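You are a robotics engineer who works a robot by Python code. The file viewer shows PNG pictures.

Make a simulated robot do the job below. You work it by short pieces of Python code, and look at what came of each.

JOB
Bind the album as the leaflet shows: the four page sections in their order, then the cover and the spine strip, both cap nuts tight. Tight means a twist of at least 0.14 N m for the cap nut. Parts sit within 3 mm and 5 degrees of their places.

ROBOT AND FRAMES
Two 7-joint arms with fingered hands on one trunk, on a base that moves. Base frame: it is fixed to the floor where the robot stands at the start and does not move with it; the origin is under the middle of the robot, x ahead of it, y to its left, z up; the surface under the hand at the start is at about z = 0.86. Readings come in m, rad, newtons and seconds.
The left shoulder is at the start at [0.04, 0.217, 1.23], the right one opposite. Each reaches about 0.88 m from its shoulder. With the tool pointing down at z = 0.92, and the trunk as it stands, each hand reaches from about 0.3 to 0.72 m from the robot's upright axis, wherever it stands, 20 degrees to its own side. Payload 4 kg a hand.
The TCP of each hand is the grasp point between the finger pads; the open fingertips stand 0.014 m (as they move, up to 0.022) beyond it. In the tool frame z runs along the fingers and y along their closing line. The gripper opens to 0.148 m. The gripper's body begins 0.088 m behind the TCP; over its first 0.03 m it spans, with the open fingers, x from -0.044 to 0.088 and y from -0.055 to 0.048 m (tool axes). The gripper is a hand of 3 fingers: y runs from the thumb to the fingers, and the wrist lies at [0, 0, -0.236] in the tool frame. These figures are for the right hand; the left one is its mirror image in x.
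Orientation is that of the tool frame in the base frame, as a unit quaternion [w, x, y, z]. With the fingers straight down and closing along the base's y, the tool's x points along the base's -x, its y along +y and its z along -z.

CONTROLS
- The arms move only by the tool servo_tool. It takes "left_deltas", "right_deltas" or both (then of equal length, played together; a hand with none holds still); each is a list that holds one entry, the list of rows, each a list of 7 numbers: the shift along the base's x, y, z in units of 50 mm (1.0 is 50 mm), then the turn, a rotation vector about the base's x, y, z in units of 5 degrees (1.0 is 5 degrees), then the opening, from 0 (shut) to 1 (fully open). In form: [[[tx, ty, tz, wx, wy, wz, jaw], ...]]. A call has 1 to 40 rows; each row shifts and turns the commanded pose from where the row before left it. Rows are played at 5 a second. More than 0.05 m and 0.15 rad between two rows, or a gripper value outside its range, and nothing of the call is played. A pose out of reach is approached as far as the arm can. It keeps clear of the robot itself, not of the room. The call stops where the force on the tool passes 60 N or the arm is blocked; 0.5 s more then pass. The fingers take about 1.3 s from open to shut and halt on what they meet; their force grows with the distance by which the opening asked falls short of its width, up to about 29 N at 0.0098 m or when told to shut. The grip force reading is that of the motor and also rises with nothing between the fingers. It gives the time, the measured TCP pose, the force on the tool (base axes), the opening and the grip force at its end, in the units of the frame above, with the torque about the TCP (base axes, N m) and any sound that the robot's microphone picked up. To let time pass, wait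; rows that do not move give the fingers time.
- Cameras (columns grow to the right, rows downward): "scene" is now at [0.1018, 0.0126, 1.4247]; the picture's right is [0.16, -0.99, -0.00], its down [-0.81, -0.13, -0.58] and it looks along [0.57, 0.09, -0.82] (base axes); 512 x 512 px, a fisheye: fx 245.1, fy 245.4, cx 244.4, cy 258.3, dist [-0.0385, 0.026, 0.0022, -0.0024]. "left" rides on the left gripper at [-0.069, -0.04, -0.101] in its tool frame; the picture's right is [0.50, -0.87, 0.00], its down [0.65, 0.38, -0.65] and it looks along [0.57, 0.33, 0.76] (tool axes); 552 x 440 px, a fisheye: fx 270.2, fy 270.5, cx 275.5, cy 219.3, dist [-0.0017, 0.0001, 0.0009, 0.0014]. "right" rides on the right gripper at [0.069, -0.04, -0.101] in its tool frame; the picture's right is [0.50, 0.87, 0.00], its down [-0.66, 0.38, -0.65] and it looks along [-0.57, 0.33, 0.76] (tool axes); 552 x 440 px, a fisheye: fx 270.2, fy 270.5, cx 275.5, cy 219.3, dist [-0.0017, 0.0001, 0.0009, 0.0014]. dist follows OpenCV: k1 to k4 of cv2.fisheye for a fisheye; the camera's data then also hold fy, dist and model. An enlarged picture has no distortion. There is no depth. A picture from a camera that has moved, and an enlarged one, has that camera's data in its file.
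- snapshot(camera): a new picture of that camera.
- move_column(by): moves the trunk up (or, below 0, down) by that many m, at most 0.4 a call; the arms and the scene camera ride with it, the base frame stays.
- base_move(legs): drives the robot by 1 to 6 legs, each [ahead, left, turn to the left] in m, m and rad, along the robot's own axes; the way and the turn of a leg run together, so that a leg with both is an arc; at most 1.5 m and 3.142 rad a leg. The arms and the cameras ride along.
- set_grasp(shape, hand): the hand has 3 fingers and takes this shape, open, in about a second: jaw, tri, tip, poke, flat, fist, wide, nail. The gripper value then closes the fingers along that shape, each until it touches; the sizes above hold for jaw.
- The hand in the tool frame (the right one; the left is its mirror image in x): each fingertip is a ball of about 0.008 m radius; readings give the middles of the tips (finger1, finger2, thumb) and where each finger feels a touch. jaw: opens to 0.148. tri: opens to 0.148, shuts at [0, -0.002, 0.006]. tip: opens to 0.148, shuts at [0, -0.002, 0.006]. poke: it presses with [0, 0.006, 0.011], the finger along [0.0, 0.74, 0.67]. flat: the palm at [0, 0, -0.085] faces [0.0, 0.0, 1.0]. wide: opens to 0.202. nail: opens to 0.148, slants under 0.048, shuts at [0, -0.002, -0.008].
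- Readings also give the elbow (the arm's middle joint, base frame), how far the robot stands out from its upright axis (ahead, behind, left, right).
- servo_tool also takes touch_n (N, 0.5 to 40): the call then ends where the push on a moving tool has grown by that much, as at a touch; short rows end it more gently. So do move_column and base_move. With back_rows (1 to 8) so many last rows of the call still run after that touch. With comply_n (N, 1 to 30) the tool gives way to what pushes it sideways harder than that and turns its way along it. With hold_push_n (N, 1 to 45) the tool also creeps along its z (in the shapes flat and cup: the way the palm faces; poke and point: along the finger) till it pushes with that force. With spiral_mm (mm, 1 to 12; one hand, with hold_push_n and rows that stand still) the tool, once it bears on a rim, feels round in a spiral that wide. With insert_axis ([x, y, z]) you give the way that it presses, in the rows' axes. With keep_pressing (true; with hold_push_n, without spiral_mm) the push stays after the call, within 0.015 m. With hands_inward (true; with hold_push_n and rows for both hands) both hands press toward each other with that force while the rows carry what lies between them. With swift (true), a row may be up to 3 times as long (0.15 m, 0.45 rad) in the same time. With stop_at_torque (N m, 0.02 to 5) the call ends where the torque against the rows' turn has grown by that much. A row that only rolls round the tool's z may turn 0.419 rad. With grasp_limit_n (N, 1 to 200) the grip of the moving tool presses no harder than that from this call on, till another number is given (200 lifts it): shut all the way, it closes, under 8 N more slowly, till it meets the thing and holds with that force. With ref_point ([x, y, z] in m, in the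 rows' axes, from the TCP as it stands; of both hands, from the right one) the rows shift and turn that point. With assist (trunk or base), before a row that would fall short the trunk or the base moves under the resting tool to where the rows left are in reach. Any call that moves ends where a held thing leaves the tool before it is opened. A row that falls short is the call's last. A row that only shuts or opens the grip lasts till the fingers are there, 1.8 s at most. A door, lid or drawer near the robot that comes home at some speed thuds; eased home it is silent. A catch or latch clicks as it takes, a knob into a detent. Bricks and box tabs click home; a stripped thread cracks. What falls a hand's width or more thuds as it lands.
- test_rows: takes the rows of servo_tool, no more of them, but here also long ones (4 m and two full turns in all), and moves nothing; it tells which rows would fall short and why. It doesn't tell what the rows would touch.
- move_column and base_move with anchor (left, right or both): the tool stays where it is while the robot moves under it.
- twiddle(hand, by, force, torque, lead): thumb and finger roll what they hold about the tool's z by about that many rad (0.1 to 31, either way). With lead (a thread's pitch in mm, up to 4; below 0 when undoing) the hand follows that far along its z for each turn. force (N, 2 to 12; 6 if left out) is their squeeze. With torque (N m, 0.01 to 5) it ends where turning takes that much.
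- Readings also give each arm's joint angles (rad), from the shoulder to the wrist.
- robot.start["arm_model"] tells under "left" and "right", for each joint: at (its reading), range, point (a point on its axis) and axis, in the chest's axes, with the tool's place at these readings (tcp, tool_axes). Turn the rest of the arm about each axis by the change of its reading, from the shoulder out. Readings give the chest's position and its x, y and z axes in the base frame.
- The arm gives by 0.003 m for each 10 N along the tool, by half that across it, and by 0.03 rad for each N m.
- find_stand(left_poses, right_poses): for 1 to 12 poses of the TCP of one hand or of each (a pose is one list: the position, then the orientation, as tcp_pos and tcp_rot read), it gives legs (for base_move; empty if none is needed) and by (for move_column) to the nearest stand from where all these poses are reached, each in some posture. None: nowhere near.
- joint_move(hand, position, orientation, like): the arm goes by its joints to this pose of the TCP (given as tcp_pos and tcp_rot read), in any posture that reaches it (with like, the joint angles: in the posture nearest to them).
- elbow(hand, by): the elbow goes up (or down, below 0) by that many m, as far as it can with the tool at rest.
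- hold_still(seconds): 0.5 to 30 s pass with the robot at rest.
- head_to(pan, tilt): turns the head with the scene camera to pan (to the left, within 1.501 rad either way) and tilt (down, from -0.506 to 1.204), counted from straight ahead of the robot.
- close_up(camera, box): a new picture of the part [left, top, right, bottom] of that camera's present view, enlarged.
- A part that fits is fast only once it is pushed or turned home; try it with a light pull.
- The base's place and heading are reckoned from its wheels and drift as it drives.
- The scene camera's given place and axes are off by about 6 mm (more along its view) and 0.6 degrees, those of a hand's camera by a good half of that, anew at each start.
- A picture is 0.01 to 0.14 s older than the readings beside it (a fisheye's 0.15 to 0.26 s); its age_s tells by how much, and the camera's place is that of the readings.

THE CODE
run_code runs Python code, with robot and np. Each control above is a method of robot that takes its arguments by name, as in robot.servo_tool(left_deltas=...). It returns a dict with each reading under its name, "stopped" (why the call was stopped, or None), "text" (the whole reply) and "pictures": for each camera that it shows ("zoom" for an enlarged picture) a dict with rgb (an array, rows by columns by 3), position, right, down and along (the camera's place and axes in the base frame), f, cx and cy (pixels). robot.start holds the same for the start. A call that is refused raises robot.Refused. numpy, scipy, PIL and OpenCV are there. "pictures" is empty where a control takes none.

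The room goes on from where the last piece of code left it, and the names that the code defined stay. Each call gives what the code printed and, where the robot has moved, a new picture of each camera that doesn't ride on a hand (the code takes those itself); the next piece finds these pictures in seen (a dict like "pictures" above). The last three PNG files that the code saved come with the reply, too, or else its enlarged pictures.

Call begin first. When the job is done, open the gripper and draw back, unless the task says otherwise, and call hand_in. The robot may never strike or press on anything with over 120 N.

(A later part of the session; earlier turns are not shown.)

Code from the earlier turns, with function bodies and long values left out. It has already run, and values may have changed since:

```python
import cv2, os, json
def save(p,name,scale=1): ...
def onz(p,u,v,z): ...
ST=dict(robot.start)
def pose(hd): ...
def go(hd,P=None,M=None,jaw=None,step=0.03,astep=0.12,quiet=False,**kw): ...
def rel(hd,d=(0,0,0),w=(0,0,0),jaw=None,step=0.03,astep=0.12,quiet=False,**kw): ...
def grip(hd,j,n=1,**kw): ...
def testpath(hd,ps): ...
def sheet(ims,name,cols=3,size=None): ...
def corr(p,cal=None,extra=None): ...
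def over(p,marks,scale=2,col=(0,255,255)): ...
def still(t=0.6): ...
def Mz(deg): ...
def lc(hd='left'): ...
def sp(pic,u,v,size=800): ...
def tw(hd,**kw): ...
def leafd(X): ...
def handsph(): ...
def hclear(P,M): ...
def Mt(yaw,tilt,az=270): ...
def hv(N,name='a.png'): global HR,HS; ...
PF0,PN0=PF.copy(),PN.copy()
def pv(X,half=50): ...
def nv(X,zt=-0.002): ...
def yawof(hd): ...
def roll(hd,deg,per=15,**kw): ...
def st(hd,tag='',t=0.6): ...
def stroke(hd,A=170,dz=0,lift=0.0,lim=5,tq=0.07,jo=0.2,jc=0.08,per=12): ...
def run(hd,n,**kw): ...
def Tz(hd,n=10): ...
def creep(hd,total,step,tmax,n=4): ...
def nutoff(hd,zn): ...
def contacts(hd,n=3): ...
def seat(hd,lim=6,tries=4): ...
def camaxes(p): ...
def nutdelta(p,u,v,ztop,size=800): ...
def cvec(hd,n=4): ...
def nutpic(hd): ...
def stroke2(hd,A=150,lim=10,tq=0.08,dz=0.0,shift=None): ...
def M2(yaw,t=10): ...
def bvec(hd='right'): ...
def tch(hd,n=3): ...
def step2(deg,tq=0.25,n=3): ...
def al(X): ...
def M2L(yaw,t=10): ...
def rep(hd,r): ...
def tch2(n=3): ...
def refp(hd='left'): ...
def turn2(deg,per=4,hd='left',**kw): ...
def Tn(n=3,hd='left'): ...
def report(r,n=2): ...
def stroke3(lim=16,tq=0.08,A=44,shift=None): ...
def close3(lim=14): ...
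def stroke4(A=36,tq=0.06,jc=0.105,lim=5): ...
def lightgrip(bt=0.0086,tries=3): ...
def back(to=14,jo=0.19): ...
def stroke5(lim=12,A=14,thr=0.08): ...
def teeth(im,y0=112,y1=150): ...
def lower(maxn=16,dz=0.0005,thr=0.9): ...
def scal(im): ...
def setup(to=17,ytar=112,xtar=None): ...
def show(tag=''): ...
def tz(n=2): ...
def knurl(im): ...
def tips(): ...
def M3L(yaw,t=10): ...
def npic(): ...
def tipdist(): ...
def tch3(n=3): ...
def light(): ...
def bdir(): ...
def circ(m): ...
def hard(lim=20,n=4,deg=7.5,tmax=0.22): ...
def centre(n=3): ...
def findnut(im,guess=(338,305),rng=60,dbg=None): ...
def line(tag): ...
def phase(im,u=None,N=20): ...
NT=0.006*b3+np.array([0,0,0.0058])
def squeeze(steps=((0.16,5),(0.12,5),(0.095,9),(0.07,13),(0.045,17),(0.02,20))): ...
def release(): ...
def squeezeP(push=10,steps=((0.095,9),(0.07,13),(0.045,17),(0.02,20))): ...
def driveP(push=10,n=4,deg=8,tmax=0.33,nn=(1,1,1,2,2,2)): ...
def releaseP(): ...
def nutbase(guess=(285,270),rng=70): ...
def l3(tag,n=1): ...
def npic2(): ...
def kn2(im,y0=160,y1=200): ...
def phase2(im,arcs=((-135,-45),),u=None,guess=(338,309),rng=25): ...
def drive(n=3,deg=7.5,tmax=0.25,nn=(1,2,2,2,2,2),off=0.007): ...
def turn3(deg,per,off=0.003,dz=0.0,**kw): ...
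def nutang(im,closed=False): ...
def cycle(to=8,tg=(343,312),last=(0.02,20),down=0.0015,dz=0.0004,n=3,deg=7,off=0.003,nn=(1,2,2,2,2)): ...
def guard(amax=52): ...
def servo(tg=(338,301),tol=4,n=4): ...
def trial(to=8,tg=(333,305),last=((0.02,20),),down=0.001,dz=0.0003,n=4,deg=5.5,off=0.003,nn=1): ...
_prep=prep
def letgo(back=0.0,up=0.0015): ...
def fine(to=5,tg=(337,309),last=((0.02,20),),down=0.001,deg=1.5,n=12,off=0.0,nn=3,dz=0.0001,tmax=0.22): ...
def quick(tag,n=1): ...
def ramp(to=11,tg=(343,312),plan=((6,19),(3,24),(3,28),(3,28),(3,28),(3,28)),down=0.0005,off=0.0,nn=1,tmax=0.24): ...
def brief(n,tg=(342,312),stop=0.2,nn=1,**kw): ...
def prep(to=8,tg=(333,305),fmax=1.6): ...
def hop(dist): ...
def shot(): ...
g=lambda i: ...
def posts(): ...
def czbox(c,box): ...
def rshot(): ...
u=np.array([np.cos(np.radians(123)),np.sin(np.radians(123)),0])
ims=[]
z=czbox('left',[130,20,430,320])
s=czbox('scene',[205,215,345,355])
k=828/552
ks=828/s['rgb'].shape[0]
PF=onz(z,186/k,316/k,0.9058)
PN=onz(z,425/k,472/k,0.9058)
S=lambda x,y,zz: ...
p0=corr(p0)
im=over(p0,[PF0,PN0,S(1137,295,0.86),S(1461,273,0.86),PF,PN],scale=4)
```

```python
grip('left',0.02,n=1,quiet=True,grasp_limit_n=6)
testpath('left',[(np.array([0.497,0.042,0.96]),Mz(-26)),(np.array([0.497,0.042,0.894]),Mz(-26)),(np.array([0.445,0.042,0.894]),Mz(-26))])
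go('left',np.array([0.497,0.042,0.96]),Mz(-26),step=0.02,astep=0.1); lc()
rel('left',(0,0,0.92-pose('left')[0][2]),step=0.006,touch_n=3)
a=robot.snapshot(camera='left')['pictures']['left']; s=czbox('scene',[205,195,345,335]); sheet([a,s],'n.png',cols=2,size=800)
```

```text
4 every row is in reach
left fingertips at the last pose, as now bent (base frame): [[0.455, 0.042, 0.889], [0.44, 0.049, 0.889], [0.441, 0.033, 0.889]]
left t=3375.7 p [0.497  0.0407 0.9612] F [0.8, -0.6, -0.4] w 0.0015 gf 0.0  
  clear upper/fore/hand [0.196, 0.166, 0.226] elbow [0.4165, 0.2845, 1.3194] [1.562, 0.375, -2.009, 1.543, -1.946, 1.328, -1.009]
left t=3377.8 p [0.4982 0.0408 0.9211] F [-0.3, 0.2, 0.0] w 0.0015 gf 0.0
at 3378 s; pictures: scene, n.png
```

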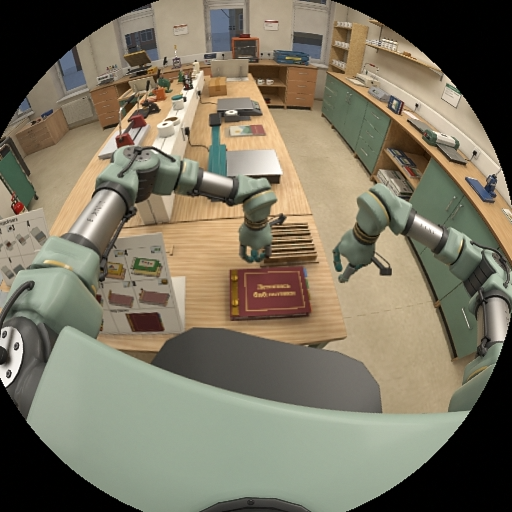

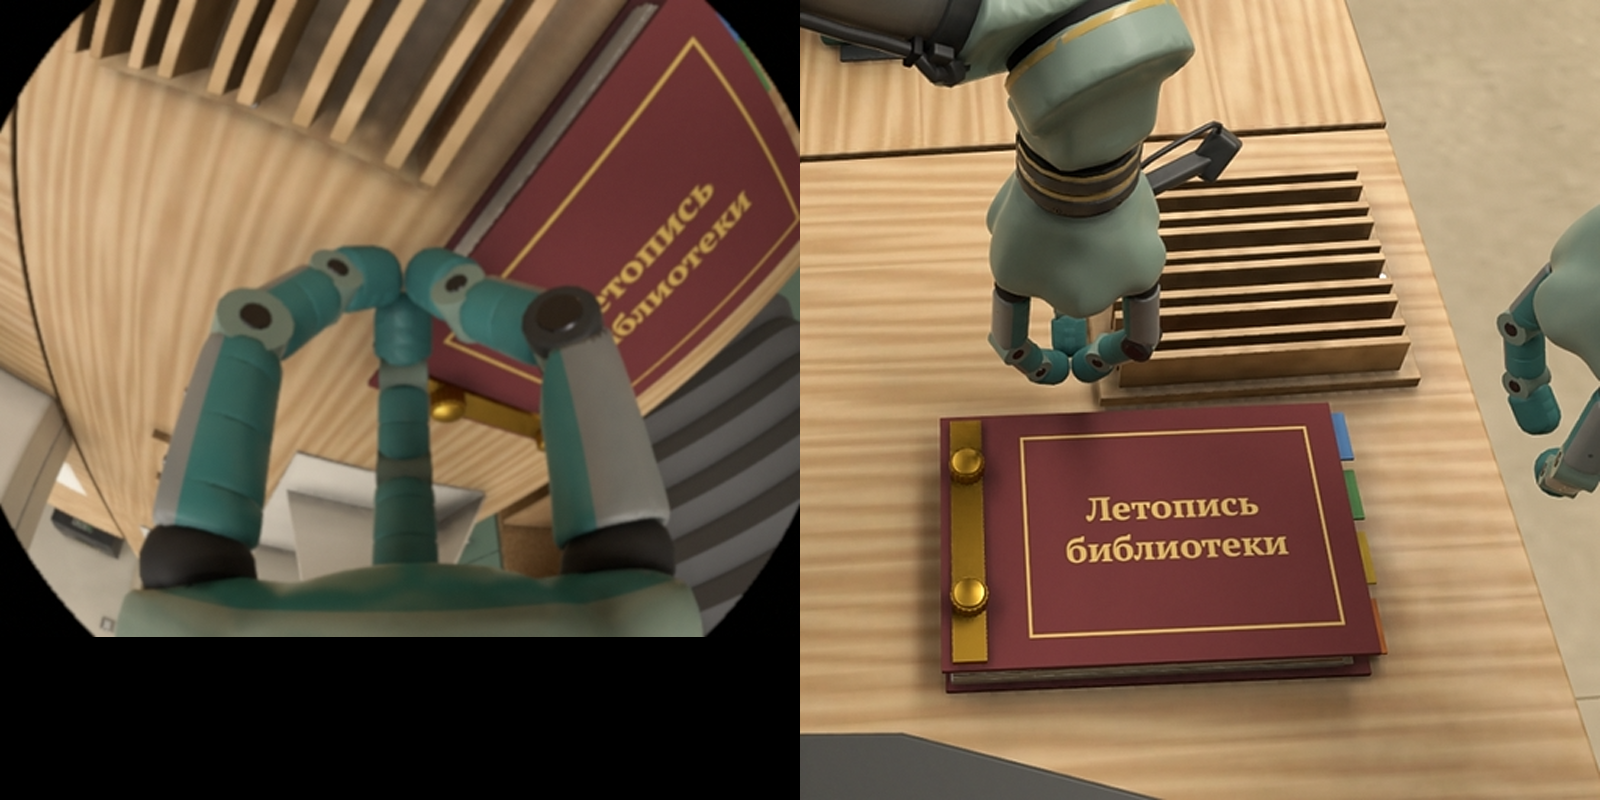

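```python
r=rel('left',(0,0,0.894-pose('left')[0][2]),step=0.003,touch_n=2.5); st('left')
if not r['stopped']:
    r=rel('left',(-0.030,0.002,0),step=0.002,touch_n=8); st('left')
a=robot.snapshot(camera='left')['pictures']['left']; s=czbox('scene',[205,215,345,355]); sheet([a,s],'n.png',cols=2,size=800)
```

```text
left t=3380.2 p [0.4975 0.04   0.8914] F [0.2, 0.3, 0.0] w 0.0015 gf 0.0  
 p [0.4974 0.0401 0.8913] yaw -25.8 F [0.02, -0.24, -0.09] Tz 0.02 w 0.0015 gf 0.1 touch None j7 -1.004 
left t=3385.3 p [0.4672 0.0431 0.8938] F [-0.4, -0.4, 0.1] w 0.0034 gf 0.2  
 p [0.4675 0.0431 0.894 ] yaw -25.7 F [-0.23, 0.07, 0.05] Tz 0.01 w 0.0034 gf 0.0 touch None j7 -0.878
at 3386 s; pictures: scene, n.png
```

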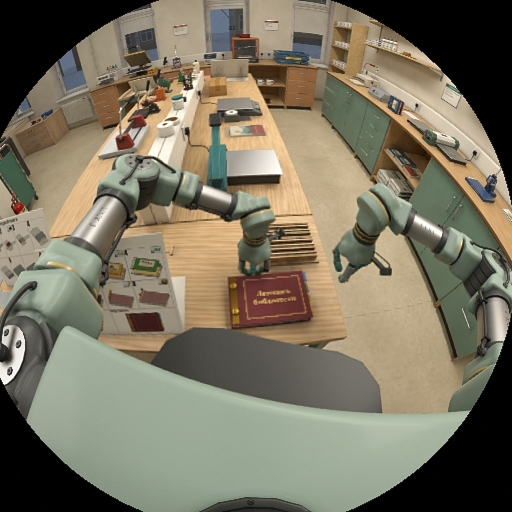

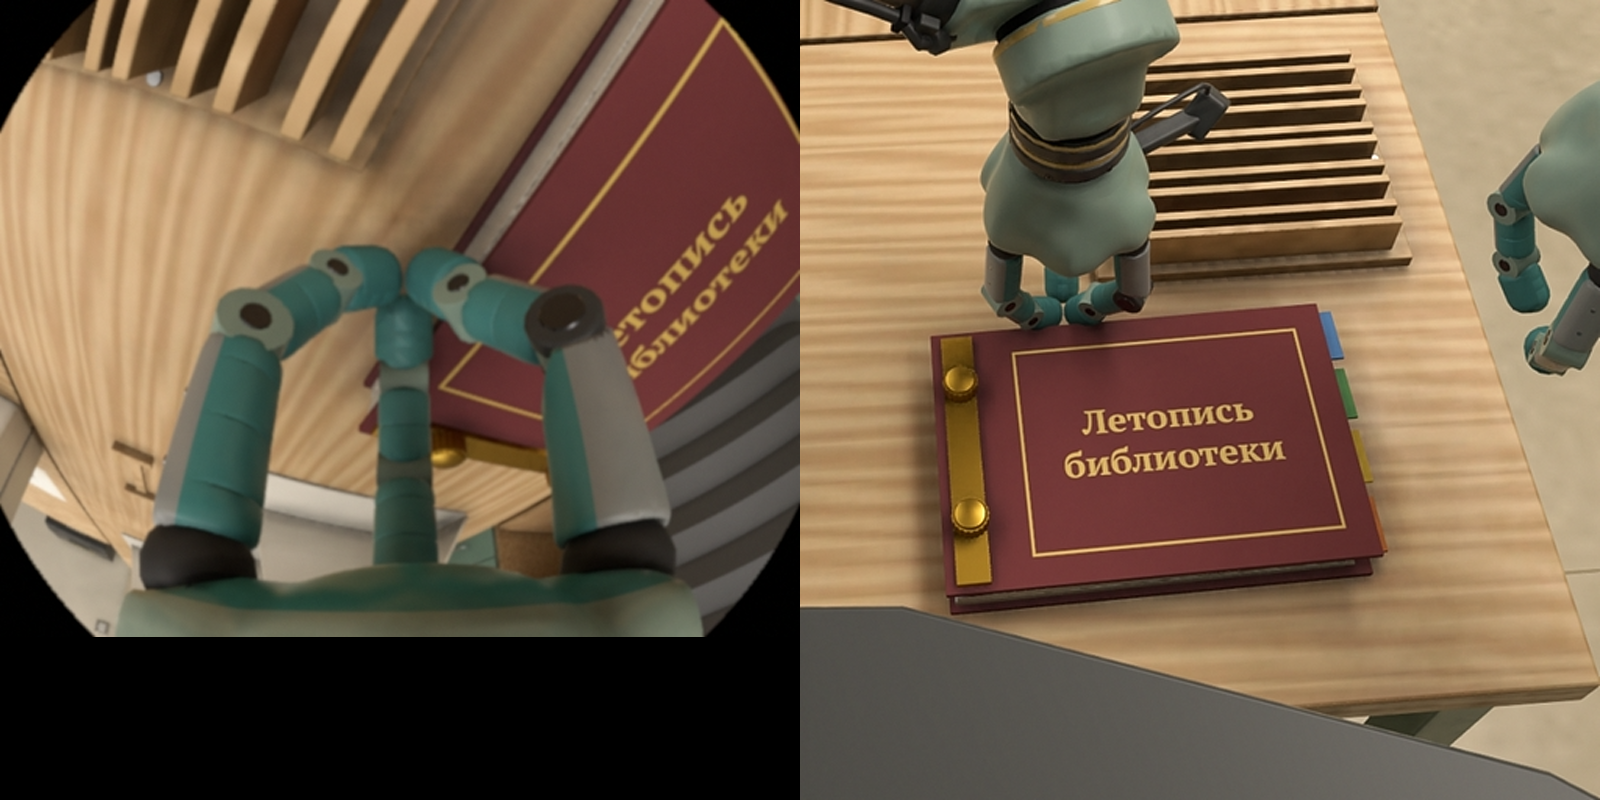

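```python
ks=800/s['rgb'].shape[0]; S=lambda x,y,zz: onz(s,(x-800)/ks,y/ks,zz).round(4)
PF,PN=S(960,380,0.9058),S(970,514,0.9058); print(PF,PN,np.degrees(np.arctan2(*(PF-PN)[1::-1])),'table edge',S(1596,683,0.86),S(1330,706,0.86))
rel('left',(0.004,0,0),quiet=True); rel('left',(0,-0.028,0),step=0.004,touch_n=4,quiet=True)
L=min(0.028,PF[0]-PF0[0]-0.006+0.002); print(L)
r=rel('left',(-L,0.002,0),step=0.002,touch_n=8); rel('left',(0.008,0,0),step=0.004,quiet=True); rel('left',(0,0,0.06),step=0.01,quiet=True)
s=czbox('scene',[205,215,345,355]); sheet([over(s,[PF0,PN0],scale=2)],'n.png',cols=1,size=1024)
```

```text
[0.4041 0.0996 0.9058] [0.3249 0.0892 0.9058] 7.480886179523671 table edge [ 0.2627 -0.2379  0.86  ] [ 0.2461 -0.0991  0.86  ]
0.018100000000000012
left t=3391.2 p [0.4532 0.0171 0.8944] F [1.3, -1.1, 0.3] w 0.0034 gf 0.1
at 3394 s; pictures: scene, n.png
```

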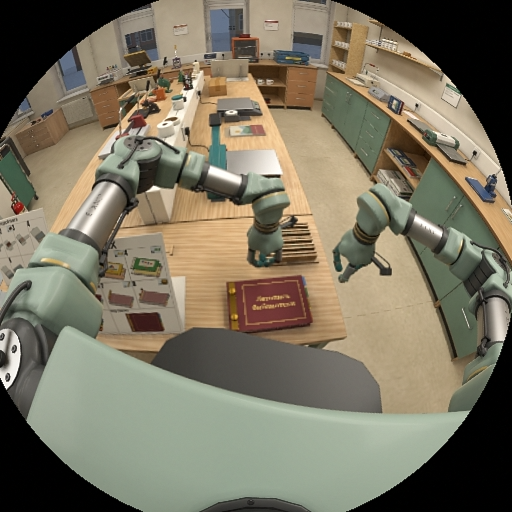

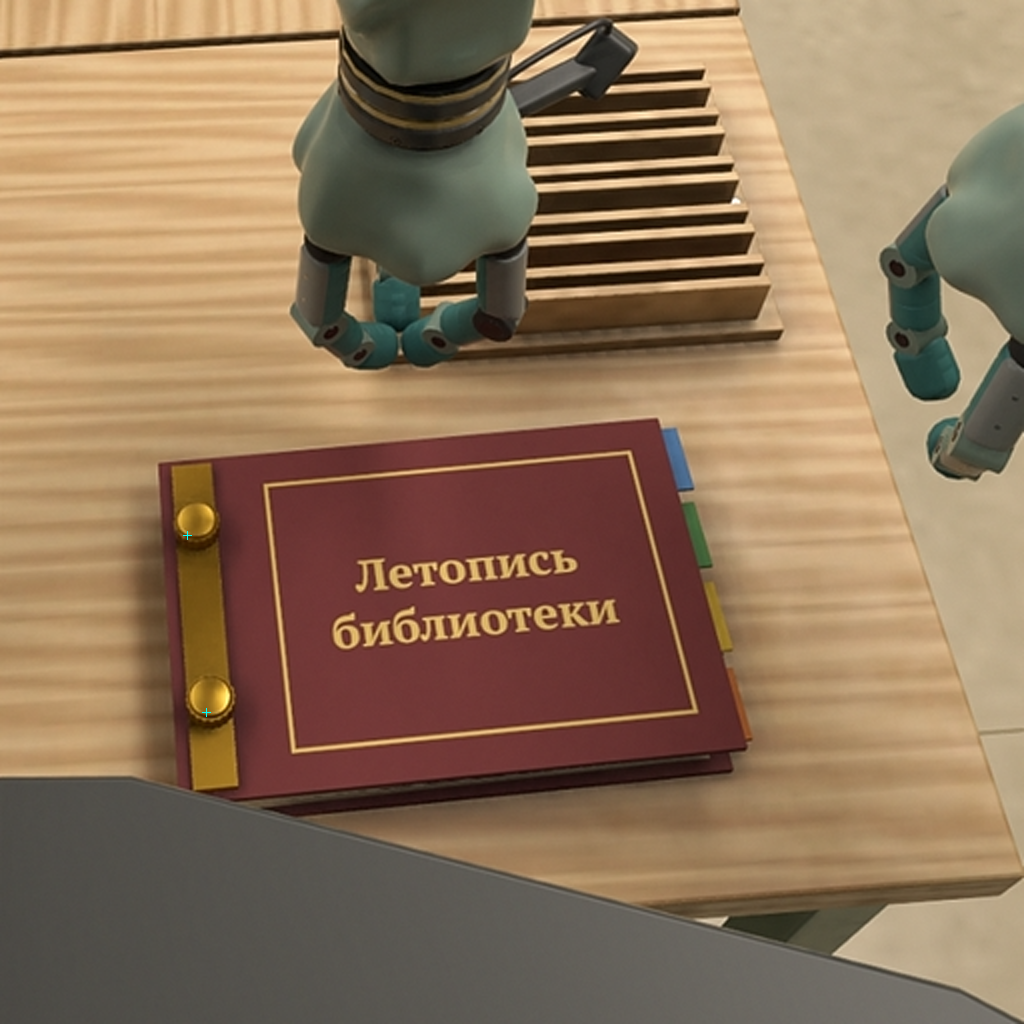

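```python
S=lambda x,y,zz: onz(s,x/2,y/2,zz).round(4)
PF,PN=S(196,520,0.9058),S(210,695,0.9058); ya=np.degrees(np.arctan2(*(PF-PN)[1::-1])); print(PF,PN,ya)
Y3=ya-30-0.5
tg=np.array([PF[0]+0.0065,PF[1]+0.003,0.95]); testpath('left',[(tg,M3L(Y3+11)),(tg-[0,0,0.04],M3L(Y3+11)),(tg-[0,0,0.04],M3L(Y3-11))])
grip('left',0.21,n=1,quiet=True); go('left',tg,M3L(Y3+11),step=0.015,astep=0.08); c=lc()
assert min(c)>0.09
rel('left',(0,0,0.918-pose('left')[0][2]),step=0.005,touch_n=3,quiet=True); d0=servo((343,255),tol=7,n=4)
rel('left',(0,0,0.912-pose('left')[0][2]),step=0.003,touch_n=3,quiet=True); st('left'); lc()
ims,out=ramp(to=11,tg=(342,312),plan=((6,19),(3,24),(3,27),(3,28),(3,28),(3,28)),tmax=0.24); lc()
sheet([d0]+ims,'n.png',cols=5,size=360)
```

```text
[0.3875 0.1022 0.9058] [0.3089 0.0913 0.9058] 7.895243051347238
3 every row is in reach
left fingertips at the last pose, as now bent (base frame): [[0.403, 0.105, 0.907], [0.39, 0.114, 0.904], [0.389, 0.098, 0.904]]
left t=3396.7 p [0.3936 0.1062 0.9502] F [-0.5, -0.2, 0.1] w 0.031 gf 0.1  
  clear upper/fore/hand [0.193, 0.138, 0.146] elbow [0.4056, 0.3338, 1.3198] [1.562, 0.51, -2.122, 2.14, -2.47, 1.456, -0.213]
 p [0.3934 0.1059 0.912 ] yaw -11.4 F [0.39, -0.2, 0.08] Tz -0.01 w 0.031 gf 0.1 touch None j7 -0.194 
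  clear upper/fore/hand [0.164, 0.11, 0.148] elbow [0.4051, 0.3297, 1.2865] [1.477, 0.489, -2.145, 2.07, -2.534, 1.419, -0.194]
prep yaw -11.4 [0.3944 0.1075 0.9079] [ 0.1 -0.3  0.1]
     nut px [344. 312.] rel -9.4 abs 18.0 (q 25)
  j 0.16 gf 5.3 td 31.4 [-1.2, 0.0, 0.6];  j 0.12 gf 5.2 td 31.0 [-0.9, -0.7, 0.1];  j 0.095 gf 6.4 td 30.2 [-1.2, 0.0, 0.2];  j 0.07 gf 8.9 td 30.2 [-1.1, -1.0, 0.8];  j 0.045 gf 11.6 td 29.3 [-0.3, -2.2, 0.6];
  j 0.02 gf 14.2 td 29.3 [-0.8, -0.2, 0.1];
  T0 0.18 yaw 5.5 T 0.095 Fb 0.7 Fp -0.7 Fz 4.8 gf 20 td 22.8 a2 30 px [368.5 303.5] cz [8.9 9.8 9.9]
released True
     nut px [347. 309.] rel 7.8 abs 14.6 (q 34)
  clear upper/fore/hand [0.167, 0.108, 0.144] elbow [0.4059, 0.3351, 1.2918] [1.487, 0.501, -2.168, 2.073, -2.536, 1.374, -0.279]
at 3430 s; pictures: scene, n.png
```

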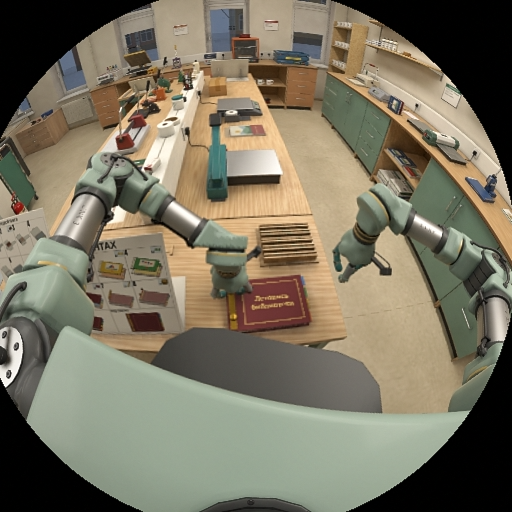

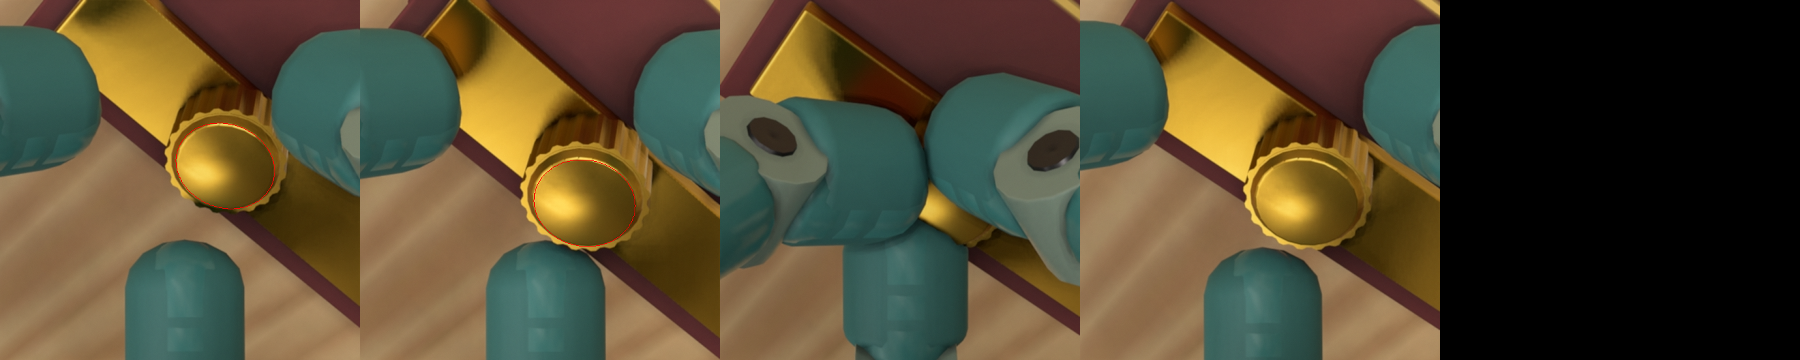

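```python
ims,out=ramp(to=11,tg=(343,313),plan=((3,19),(3,21),(3,24),(3,27),(3,28),(3,28),(3,28)),tmax=0.24,down=0.001); lc()
sheet(ims,'n.png',cols=5,size=360)
```

```text
prep yaw -11.5 [0.3934 0.1072 0.9072] [-1.   0.3  2.8]
     nut px [338. 312.] rel -5.0 abs 13.5 (q 28)
  j 0.16 gf 4.6 td 31.8 [-1.4, -0.1, 0.2];  j 0.12 gf 5.0 td 31.1 [-1.0, -0.4, 0.3];  j 0.095 gf 6.6 td 30.0 [-1.4, -0.2, 0.0];  j 0.07 gf 9.3 td 30.0 [-1.2, -1.0, 2.1];  j 0.045 gf 17.6 td 23.6 [0.6, 0.0, 4.9];
released True
     nut px [342.5 316.5] rel -3.3 abs 11.8 (q 23)
  clear upper/fore/hand [0.163, 0.108, 0.144] elbow [0.4039, 0.3323, 1.2847] [1.471, 0.501, -2.143, 2.068, -2.536, 1.414, -0.206]
at 3459 s; pictures: scene, n.png
```

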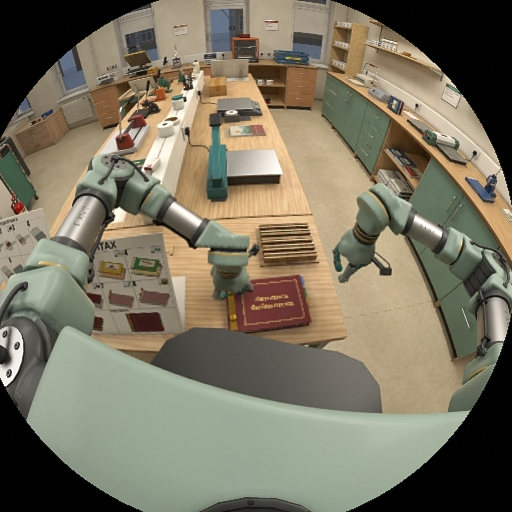

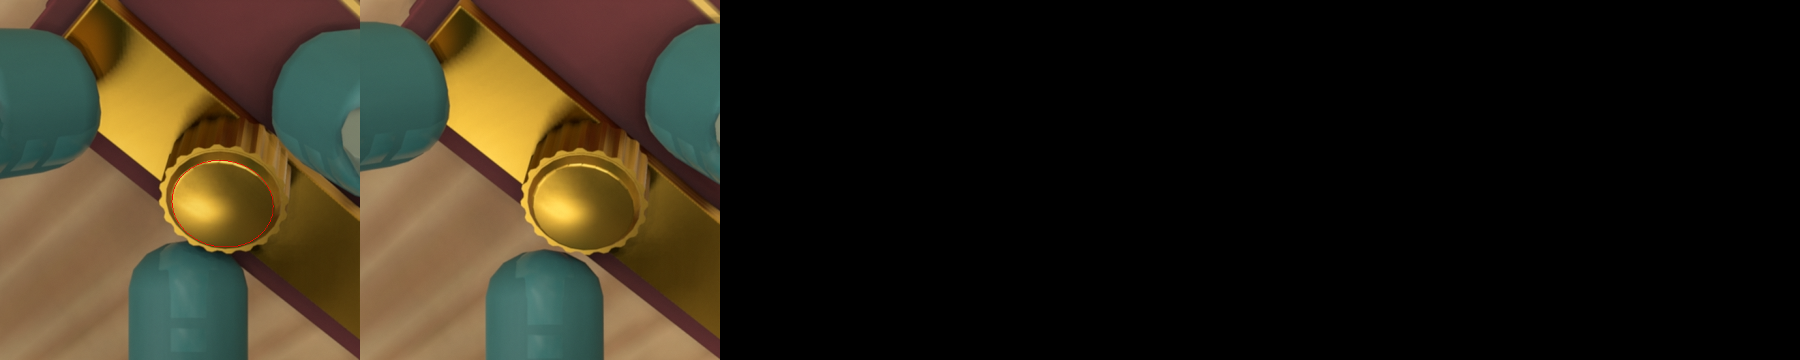

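```python
def prep(to=8,tg=(333,305),fmax=1.0):
    grip('left',0.24,n=1,quiet=True,grasp_limit_n=8); grip('left',0.21,n=1,quiet=True); still(0.5)
    assert tipdist()>36.5, tipdist()
    d=_prep(to,tg,fmax)
    for k in range(4):
        T,F=Tz('left',1)
        if F[2]<1.3: break
        rel('left',(0,0,0.0003),quiet=True)
    u,p,m=phase2(npic(),rng=45); print('   final F',F.round(1),u,'q %.0f'%m)
    assert m>14 and np.linalg.norm(u-np.array(tg))<10, 'nut not found where it should be'
    return d
ims,out=ramp(to=9.5,tg=(343,312),plan=((3,19),(3,21),(3,24),(3,27),(3,28),(3,28),(3,28)),tmax=0.24,down=0.0006); lc()
sheet(ims,'n.png',cols=5,size=360)
```

```text
prep yaw -13.0 [0.3926 0.1074 0.9097] [-0.1 -0.5 -0. ]
     nut px [341.  313.5] rel -4.4 abs 11.4 (q 26)
   final F [-0.1  0.2  0.2] [341.  313.5] q 25
  j 0.16 gf 2.7 td 32.4 [-1.5, -0.4, -0.7];  j 0.12 gf 5.4 td 32.6 [-2.1, -0.9, -0.4];  j 0.095 gf 6.1 td 29.5 [-2.7, -1.0, -0.7];  j 0.07 gf 10.0 td 30.1 [-0.4, -0.9, -0.5];  j 0.045 gf 11.9 td 28.5 [0.1, 0.0, 0.0];
  j 0.02 gf 19.3 td 28.5 [1.8, 0.4, 3.0];
  T0 0.10 yaw 6.5 T 0.079 Fb -0.6 Fp -1.9 Fz 1.4 gf 19 td 29.0 a2 33 px [365.5 320. ] cz [3.6 4.4 4.7]
  T0 0.15 yaw 3.8 T 0.134 Fb -1.9 Fp -0.8 Fz 0.8 gf 21 td 27.6 a2 27 px [364. 320.] cz [5.4 4.8 5.6]
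  T0 0.10 yaw 0.8 T 0.166 Fb -2.1 Fp -2.5 Fz 1.7 gf 24 td 29.1 a2 31 px [355. 323.] cz [4.4 4.9 4.4]
  T0 0.11 yaw -2.4 T 0.156 Fb -2.5 Fp -2.6 Fz 1.9 gf 26 td 27.9 a2 31 px [353.5 324.5] cz [5.2 5.  3.4]
  T0 0.15 yaw -5.0 T 0.167 Fb 0.0 Fp -2.2 Fz 0.4 gf 28 td 27.9 a2 31 px [353.5 323. ] cz [4.5 4.9 4.5]
  T0 0.13 yaw -8.1 T 0.185 Fb -0.1 Fp -2.8 Fz 0.3 gf 28 td 27.9 a2 31 px [361.  324.5] cz [4.6 5.  3.8]
  T0 0.18 yaw -11.3 T 0.128 Fb 0.2 Fp -2.1 Fz 2.6 gf 28 td 28.7 a2 32 px [355.  327.5] cz [6.9 4.9 3.8]
released False
     nut px [342.5 318. ] rel 9.8 abs 15.9 (q 26)
  clear upper/fore/hand [0.174, 0.107, 0.139] elbow [0.4026, 0.3346, 1.2997] [1.517, 0.511, -2.224, 2.094, -2.545, 1.272, -0.492]
at 3491 s; pictures: scene, n.png
```

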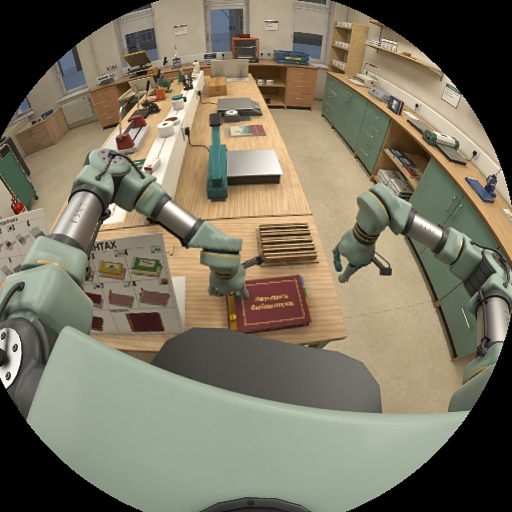

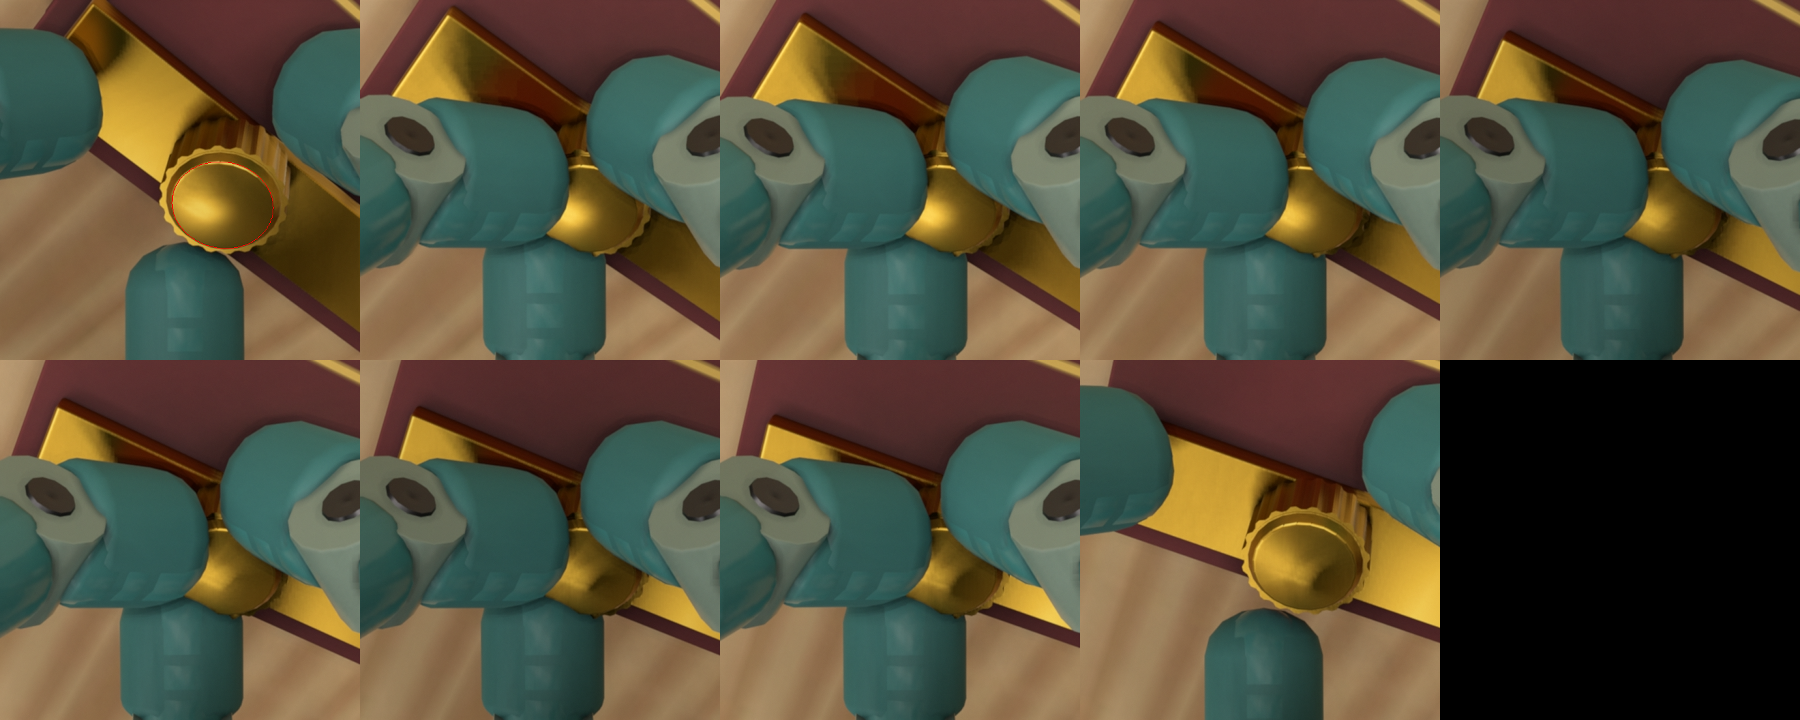

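```python
PL=((3,19),(3,21),(3,24),(3,27),(3,28),(3,28),(3,28))
brief(3,tg=(343,312),stop=0.2,to=9.5,plan=PL,down=0.0006); lc()
```

```text
prep yaw -12.9 [0.3915 0.1096 0.9103] [ 0.3 -0.1  1.9]
     nut px [344.  310.5] rel -8.1 abs 15.2 (q 27)
   final F [-0.2  0.1  0.1] [347.  310.5] q 25
released True
     nut px [347.  316.5] rel -7.3 abs 14.4 (q 22)
prep yaw -13.3 [0.3899 0.1111 0.9094] [-0.2  0.   0.4]
     nut px [342.5 312. ] rel -9.1 abs 15.8 (q 24)
   final F [0.2 0.2 0.8] [344. 312.] q 24
left t=3549.0 p [0.3924 0.1122 0.9122] F [1.9, 2.4, 1.3] w 0.011 gf 16.9  STOP:stopped in row 1 (left hand): the held thing left the tool; the commanded pose is now the measured one
released True
     nut px [381.5 352.5] rel -4.7 abs 11.3 (q 10)
prep yaw -12.9 [0.384  0.1133 0.9092] [ 0.1 -0.4  0. ]
     nut px [344. 315.] rel 10.0 abs 17.1 (q 34)
   final F [ 0.2  0.3 -0. ] [344. 315.] q 29
  T0 0.03 yaw 6.7 T 0.031 Fb -0.3 Fp 0.6 Fz 0.8 gf 13 td 28.1 a2 31 px [361. 314.] cz [3.8 5.5 5.2]
  T0 0.03 yaw 3.8 T 0.012 Fb -2.4 Fp -1.4 Fz 2.8 gf 21 td 28.1 a2 31 px [368.5 315.5] cz [4.9 5.  5.4]
  T0 0.09 yaw 1.0 T 0.069 Fb -2.0 Fp -1.9 Fz 2.2 gf 24 td 27.8 a2 31 px [364.  318.5] cz [4.8 5.4 5.7]
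  T0 0.16 yaw -2.2 T 0.168 Fb -2.0 Fp -2.0 Fz 3.2 gf 27 td 23.7 a2 29 px [364.  324.5] cz [ 8.5  9.9 10.2]
released True
     nut px [359.  316.5] rel -0.8 abs 16.3 (q 29)
  clear upper/fore/hand [0.167, 0.107, 0.134] elbow [0.4028, 0.3411, 1.2908] [1.489, 0.525, -2.192, 2.129, -2.587, 1.361, -0.353]
at 3586 s; pictures: scene, n.png
```

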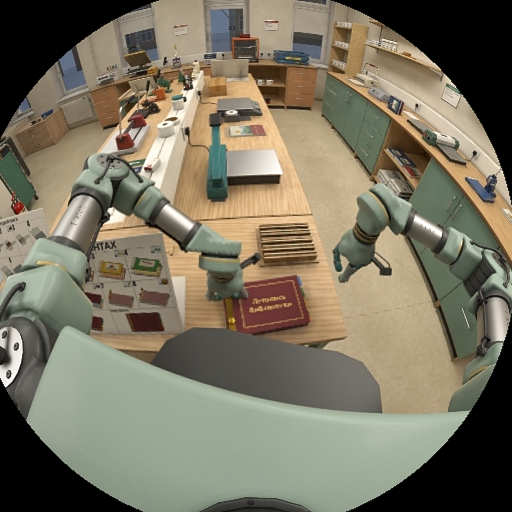

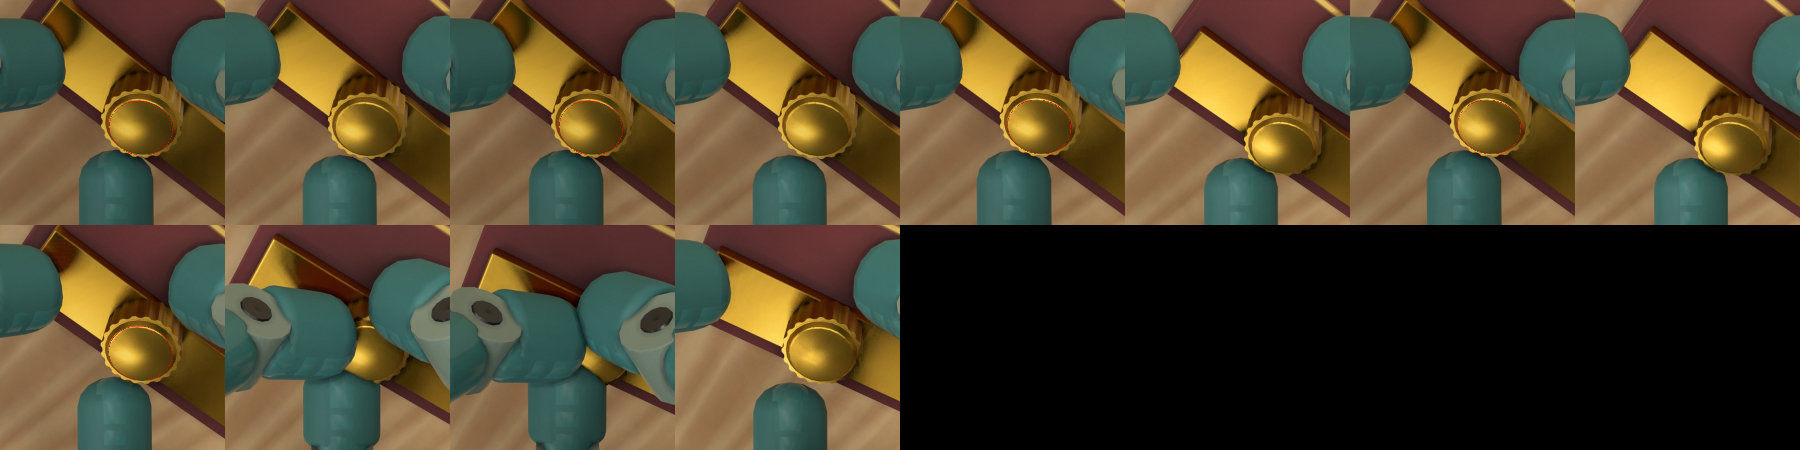

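```python
def albumpose(show=False):
    s=czbox('scene',[215,255,325,345]); im=s['rgb']; hsv=cv2.cvtColor(im,cv2.COLOR_RGB2HSV)
    red=((hsv[...,0]<6)|(hsv[...,0]>165))&(hsv[...,1]>90)&(hsv[...,2]>50)
    red=cv2.morphologyEx(red.astype(np.uint8),cv2.MORPH_CLOSE,np.ones((9,9),np.uint8)); n,lab,stt,_=cv2.connectedComponentsWithStats(red); k=1+stt[1:,4].argmax(); m=(lab==k).astype(np.uint8)
    inner=cv2.erode(m,np.ones((11,11),np.uint8))>0
    gold=inner&(hsv[...,0]>12)&(hsv[...,0]<30)&(hsv[...,2]>130)
    ys,xs=np.nonzero(gold); X=np.array([onz(s,x,y,0.892)[:2] for x,y in zip(xs[::2],ys[::2])])
    best=max(np.arange(-5,30,0.25),key=lambda a:(np.histogram(X@np.array([np.cos(np.radians(a)),np.sin(np.radians(a))]),bins=np.arange(0.1,0.6,0.001))[0].astype(float)**2).sum())
    bb=np.array([np.cos(np.radians(best)),np.sin(np.radians(best))]); e=np.array([-bb[1],bb[0]])
    c=np.percentile(X@bb,0.5)*bb+np.percentile(X@e,0.5)*e
    if show:
        d=im.copy(); d[gold]=(0,255,255); save(d,'s.png')
    return best,c
print(albumpose(True))
```

```text
(np.float64(11.0), array([ 0.3138, -0.1004]))
at 3586 s; pictures: s.png
```

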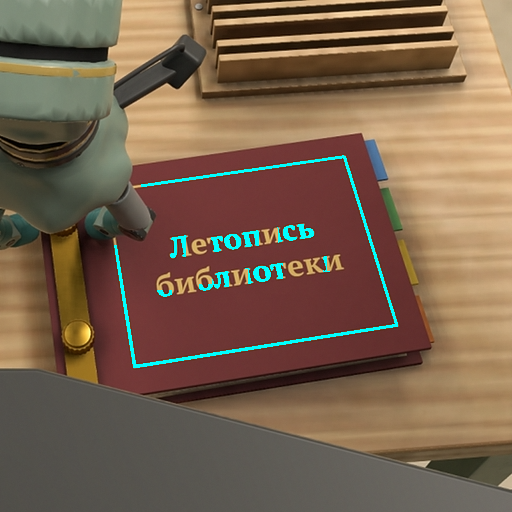

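```python
def ramp2(to=10,tg=(342,312),plan=((3,20),(3,22),(3,25),(3,27),(3,28),(3,28),(3,28)),down=0.0005,nn=1,tmax=0.25):
    global Y3
    ya_,c=albumpose(); Y3=ya_-30.3; print('album yaw',ya_,c.round(3))
    d=prep(to,tg); ims=[d]; out=[]; ok=True; log=[]
    grip('left',0.16,n=1,quiet=True,grasp_limit_n=4); grip('left',0.12,n=1,quiet=True,grasp_limit_n=4); grip('left',0.02,n=1,quiet=True,grasp_limit_n=5)
    for lim in (7,9,11,13,15,17,18.5):
        if lim==15 and down: rel('left',(0,0,-down),quiet=True)
        r=grip('left',0.02,n=2,quiet=True,grasp_limit_n=lim); log.append((ST['left_finger_force'],round(float(tipdist()),1),ST['left_force'][2]))
        if r['stopped'] or not guard() or tipdist()<25.5: ok=False; break
    print('  squeeze',log)
    if ok:
        for dg,lim in plan:
            r=turn3(-dg,3,off=0.0,grasp_limit_n=lim); t0=ST['left_wrist_torque'][2]; t,F,im=quick('T0 %.2f'%t0,nn); ims.append(im); out.append(t)
            if not guard(55) or r['stopped'] or t>tmax or (max(out)>0.09 and t<max(out)-0.09): break
    ims.append(letgo(0,0.001)); return ims,out
allim=[]
for i in range(2):
    ims,out=ramp2(); allim+=[ims[0],ims[min(2,len(ims)-1)],ims[-2],ims[-1]]
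sheet(allim,'n.png',cols=8,size=225); lc()
```

```text
album yaw 11.0 [ 0.314 -0.1  ]
prep yaw -10.0 [0.3806 0.1162 0.9107] [0.2 0.2 0.6]
     nut px [342.5 315. ] rel -3.8 abs 13.8 (q 27)
   final F [-0.1  0.1  0.4] [342.5 315. ] q 29
  squeeze [(3.0, 32.3, -0.3), (4.0, 32.3, 0.3), (11.1, 30.6, 0.5), (12.8, 29.5, 0.5), (14.6, 21.7, 4.2)]
released True
     nut px [338. 291.] rel -3.7 abs 13.7 (q 29)
album yaw 10.75 [ 0.314 -0.1  ]
prep yaw -9.5 [0.3824 0.115  0.9091] [0.2 0.3 0.6]
     nut px [339.5 310.5] rel -2.6 abs 13.1 (q 26)
   final F [-0.3  0.2  0.2] [338.  313.5] q 29
  squeeze [(6.8, 31.4, 0.6), (8.6, 29.7, 0.3), (11.0, 30.0, -0.2), (13.1, 30.0, 0.1), (14.9, 28.1, 1.5), (16.5, 28.6, 3.1), (18.4, 23.1, 6.2)]
released True
     nut px [342.5 295.5] rel -2.2 abs 12.8 (q 25)
  clear upper/fore/hand [0.156, 0.105, 0.134] elbow [0.403, 0.3388, 1.2799] [1.454, 0.524, -2.131, 2.117, -2.583, 1.468, -0.166]
at 3643 s; pictures: scene, n.png
```

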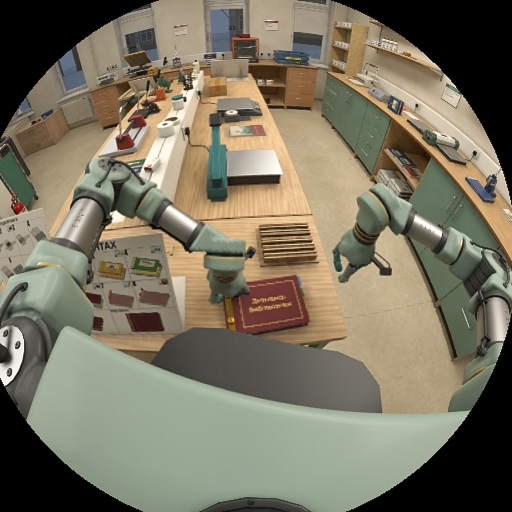

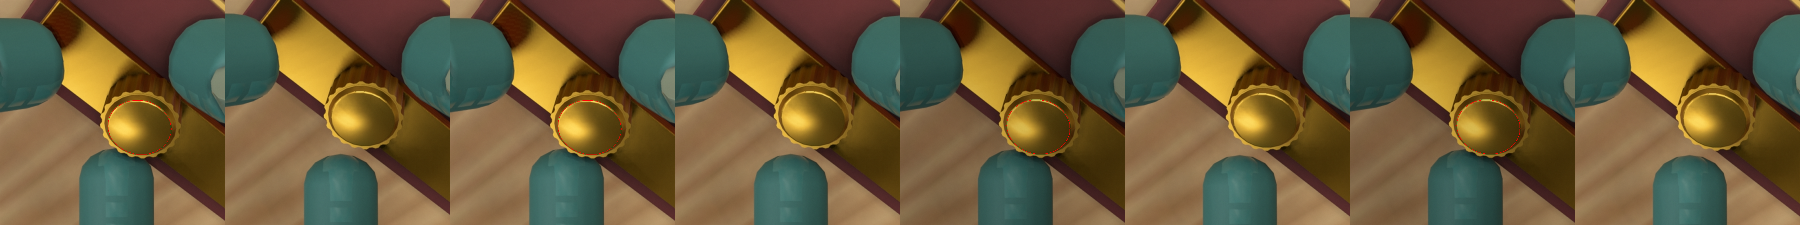

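```python
grip('right',0.66,n=1,quiet=True)
ya_,c=albumpose(); bb=np.array([np.cos(np.radians(ya_)),np.sin(np.radians(ya_)),0]); ee=np.array([-bb[1],bb[0],0])
nf=pose('left')[0]+pose('left')[1]@NT; mid=nf-0.04*bb; tg=mid-0.148*ee-0.003*bb; tg[2]=0.95; print(nf,tg)
testpath('right',[(tg,Mz(ya_)),(tg-[0,0,0.045],Mz(ya_))])
go('right',tg+[0,-0.03,0.02],Mz(ya_),step=0.02,touch_n=4); go('right',tg,Mz(ya_),step=0.008,touch_n=3)
s=czbox('scene',[195,205,345,355]); sheet([s,robot.snapshot(camera='right')['pictures']['right']],'n.png',cols=2,size=800)
```

```text
[0.3778 0.117  0.9063] [ 0.3638 -0.0365  0.95  ]
3 every row is in reach
right fingertips at the last pose, as now bent (base frame): [[0.31, -0.018, 0.901], [0.406, 0.001, 0.901], [0.374, -0.092, 0.901]]
right t=3650.1 p [ 0.3635 -0.0661  0.9718] F [-0.3, 0.1, -0.1] w 0.0962 gf 0.0  
right t=3652.0 p [ 0.3646 -0.0363  0.9494] F [-0.2, -1.0, 0.2] w 0.0962 gf 0.0
at 3652 s; pictures: scene, n.png
```

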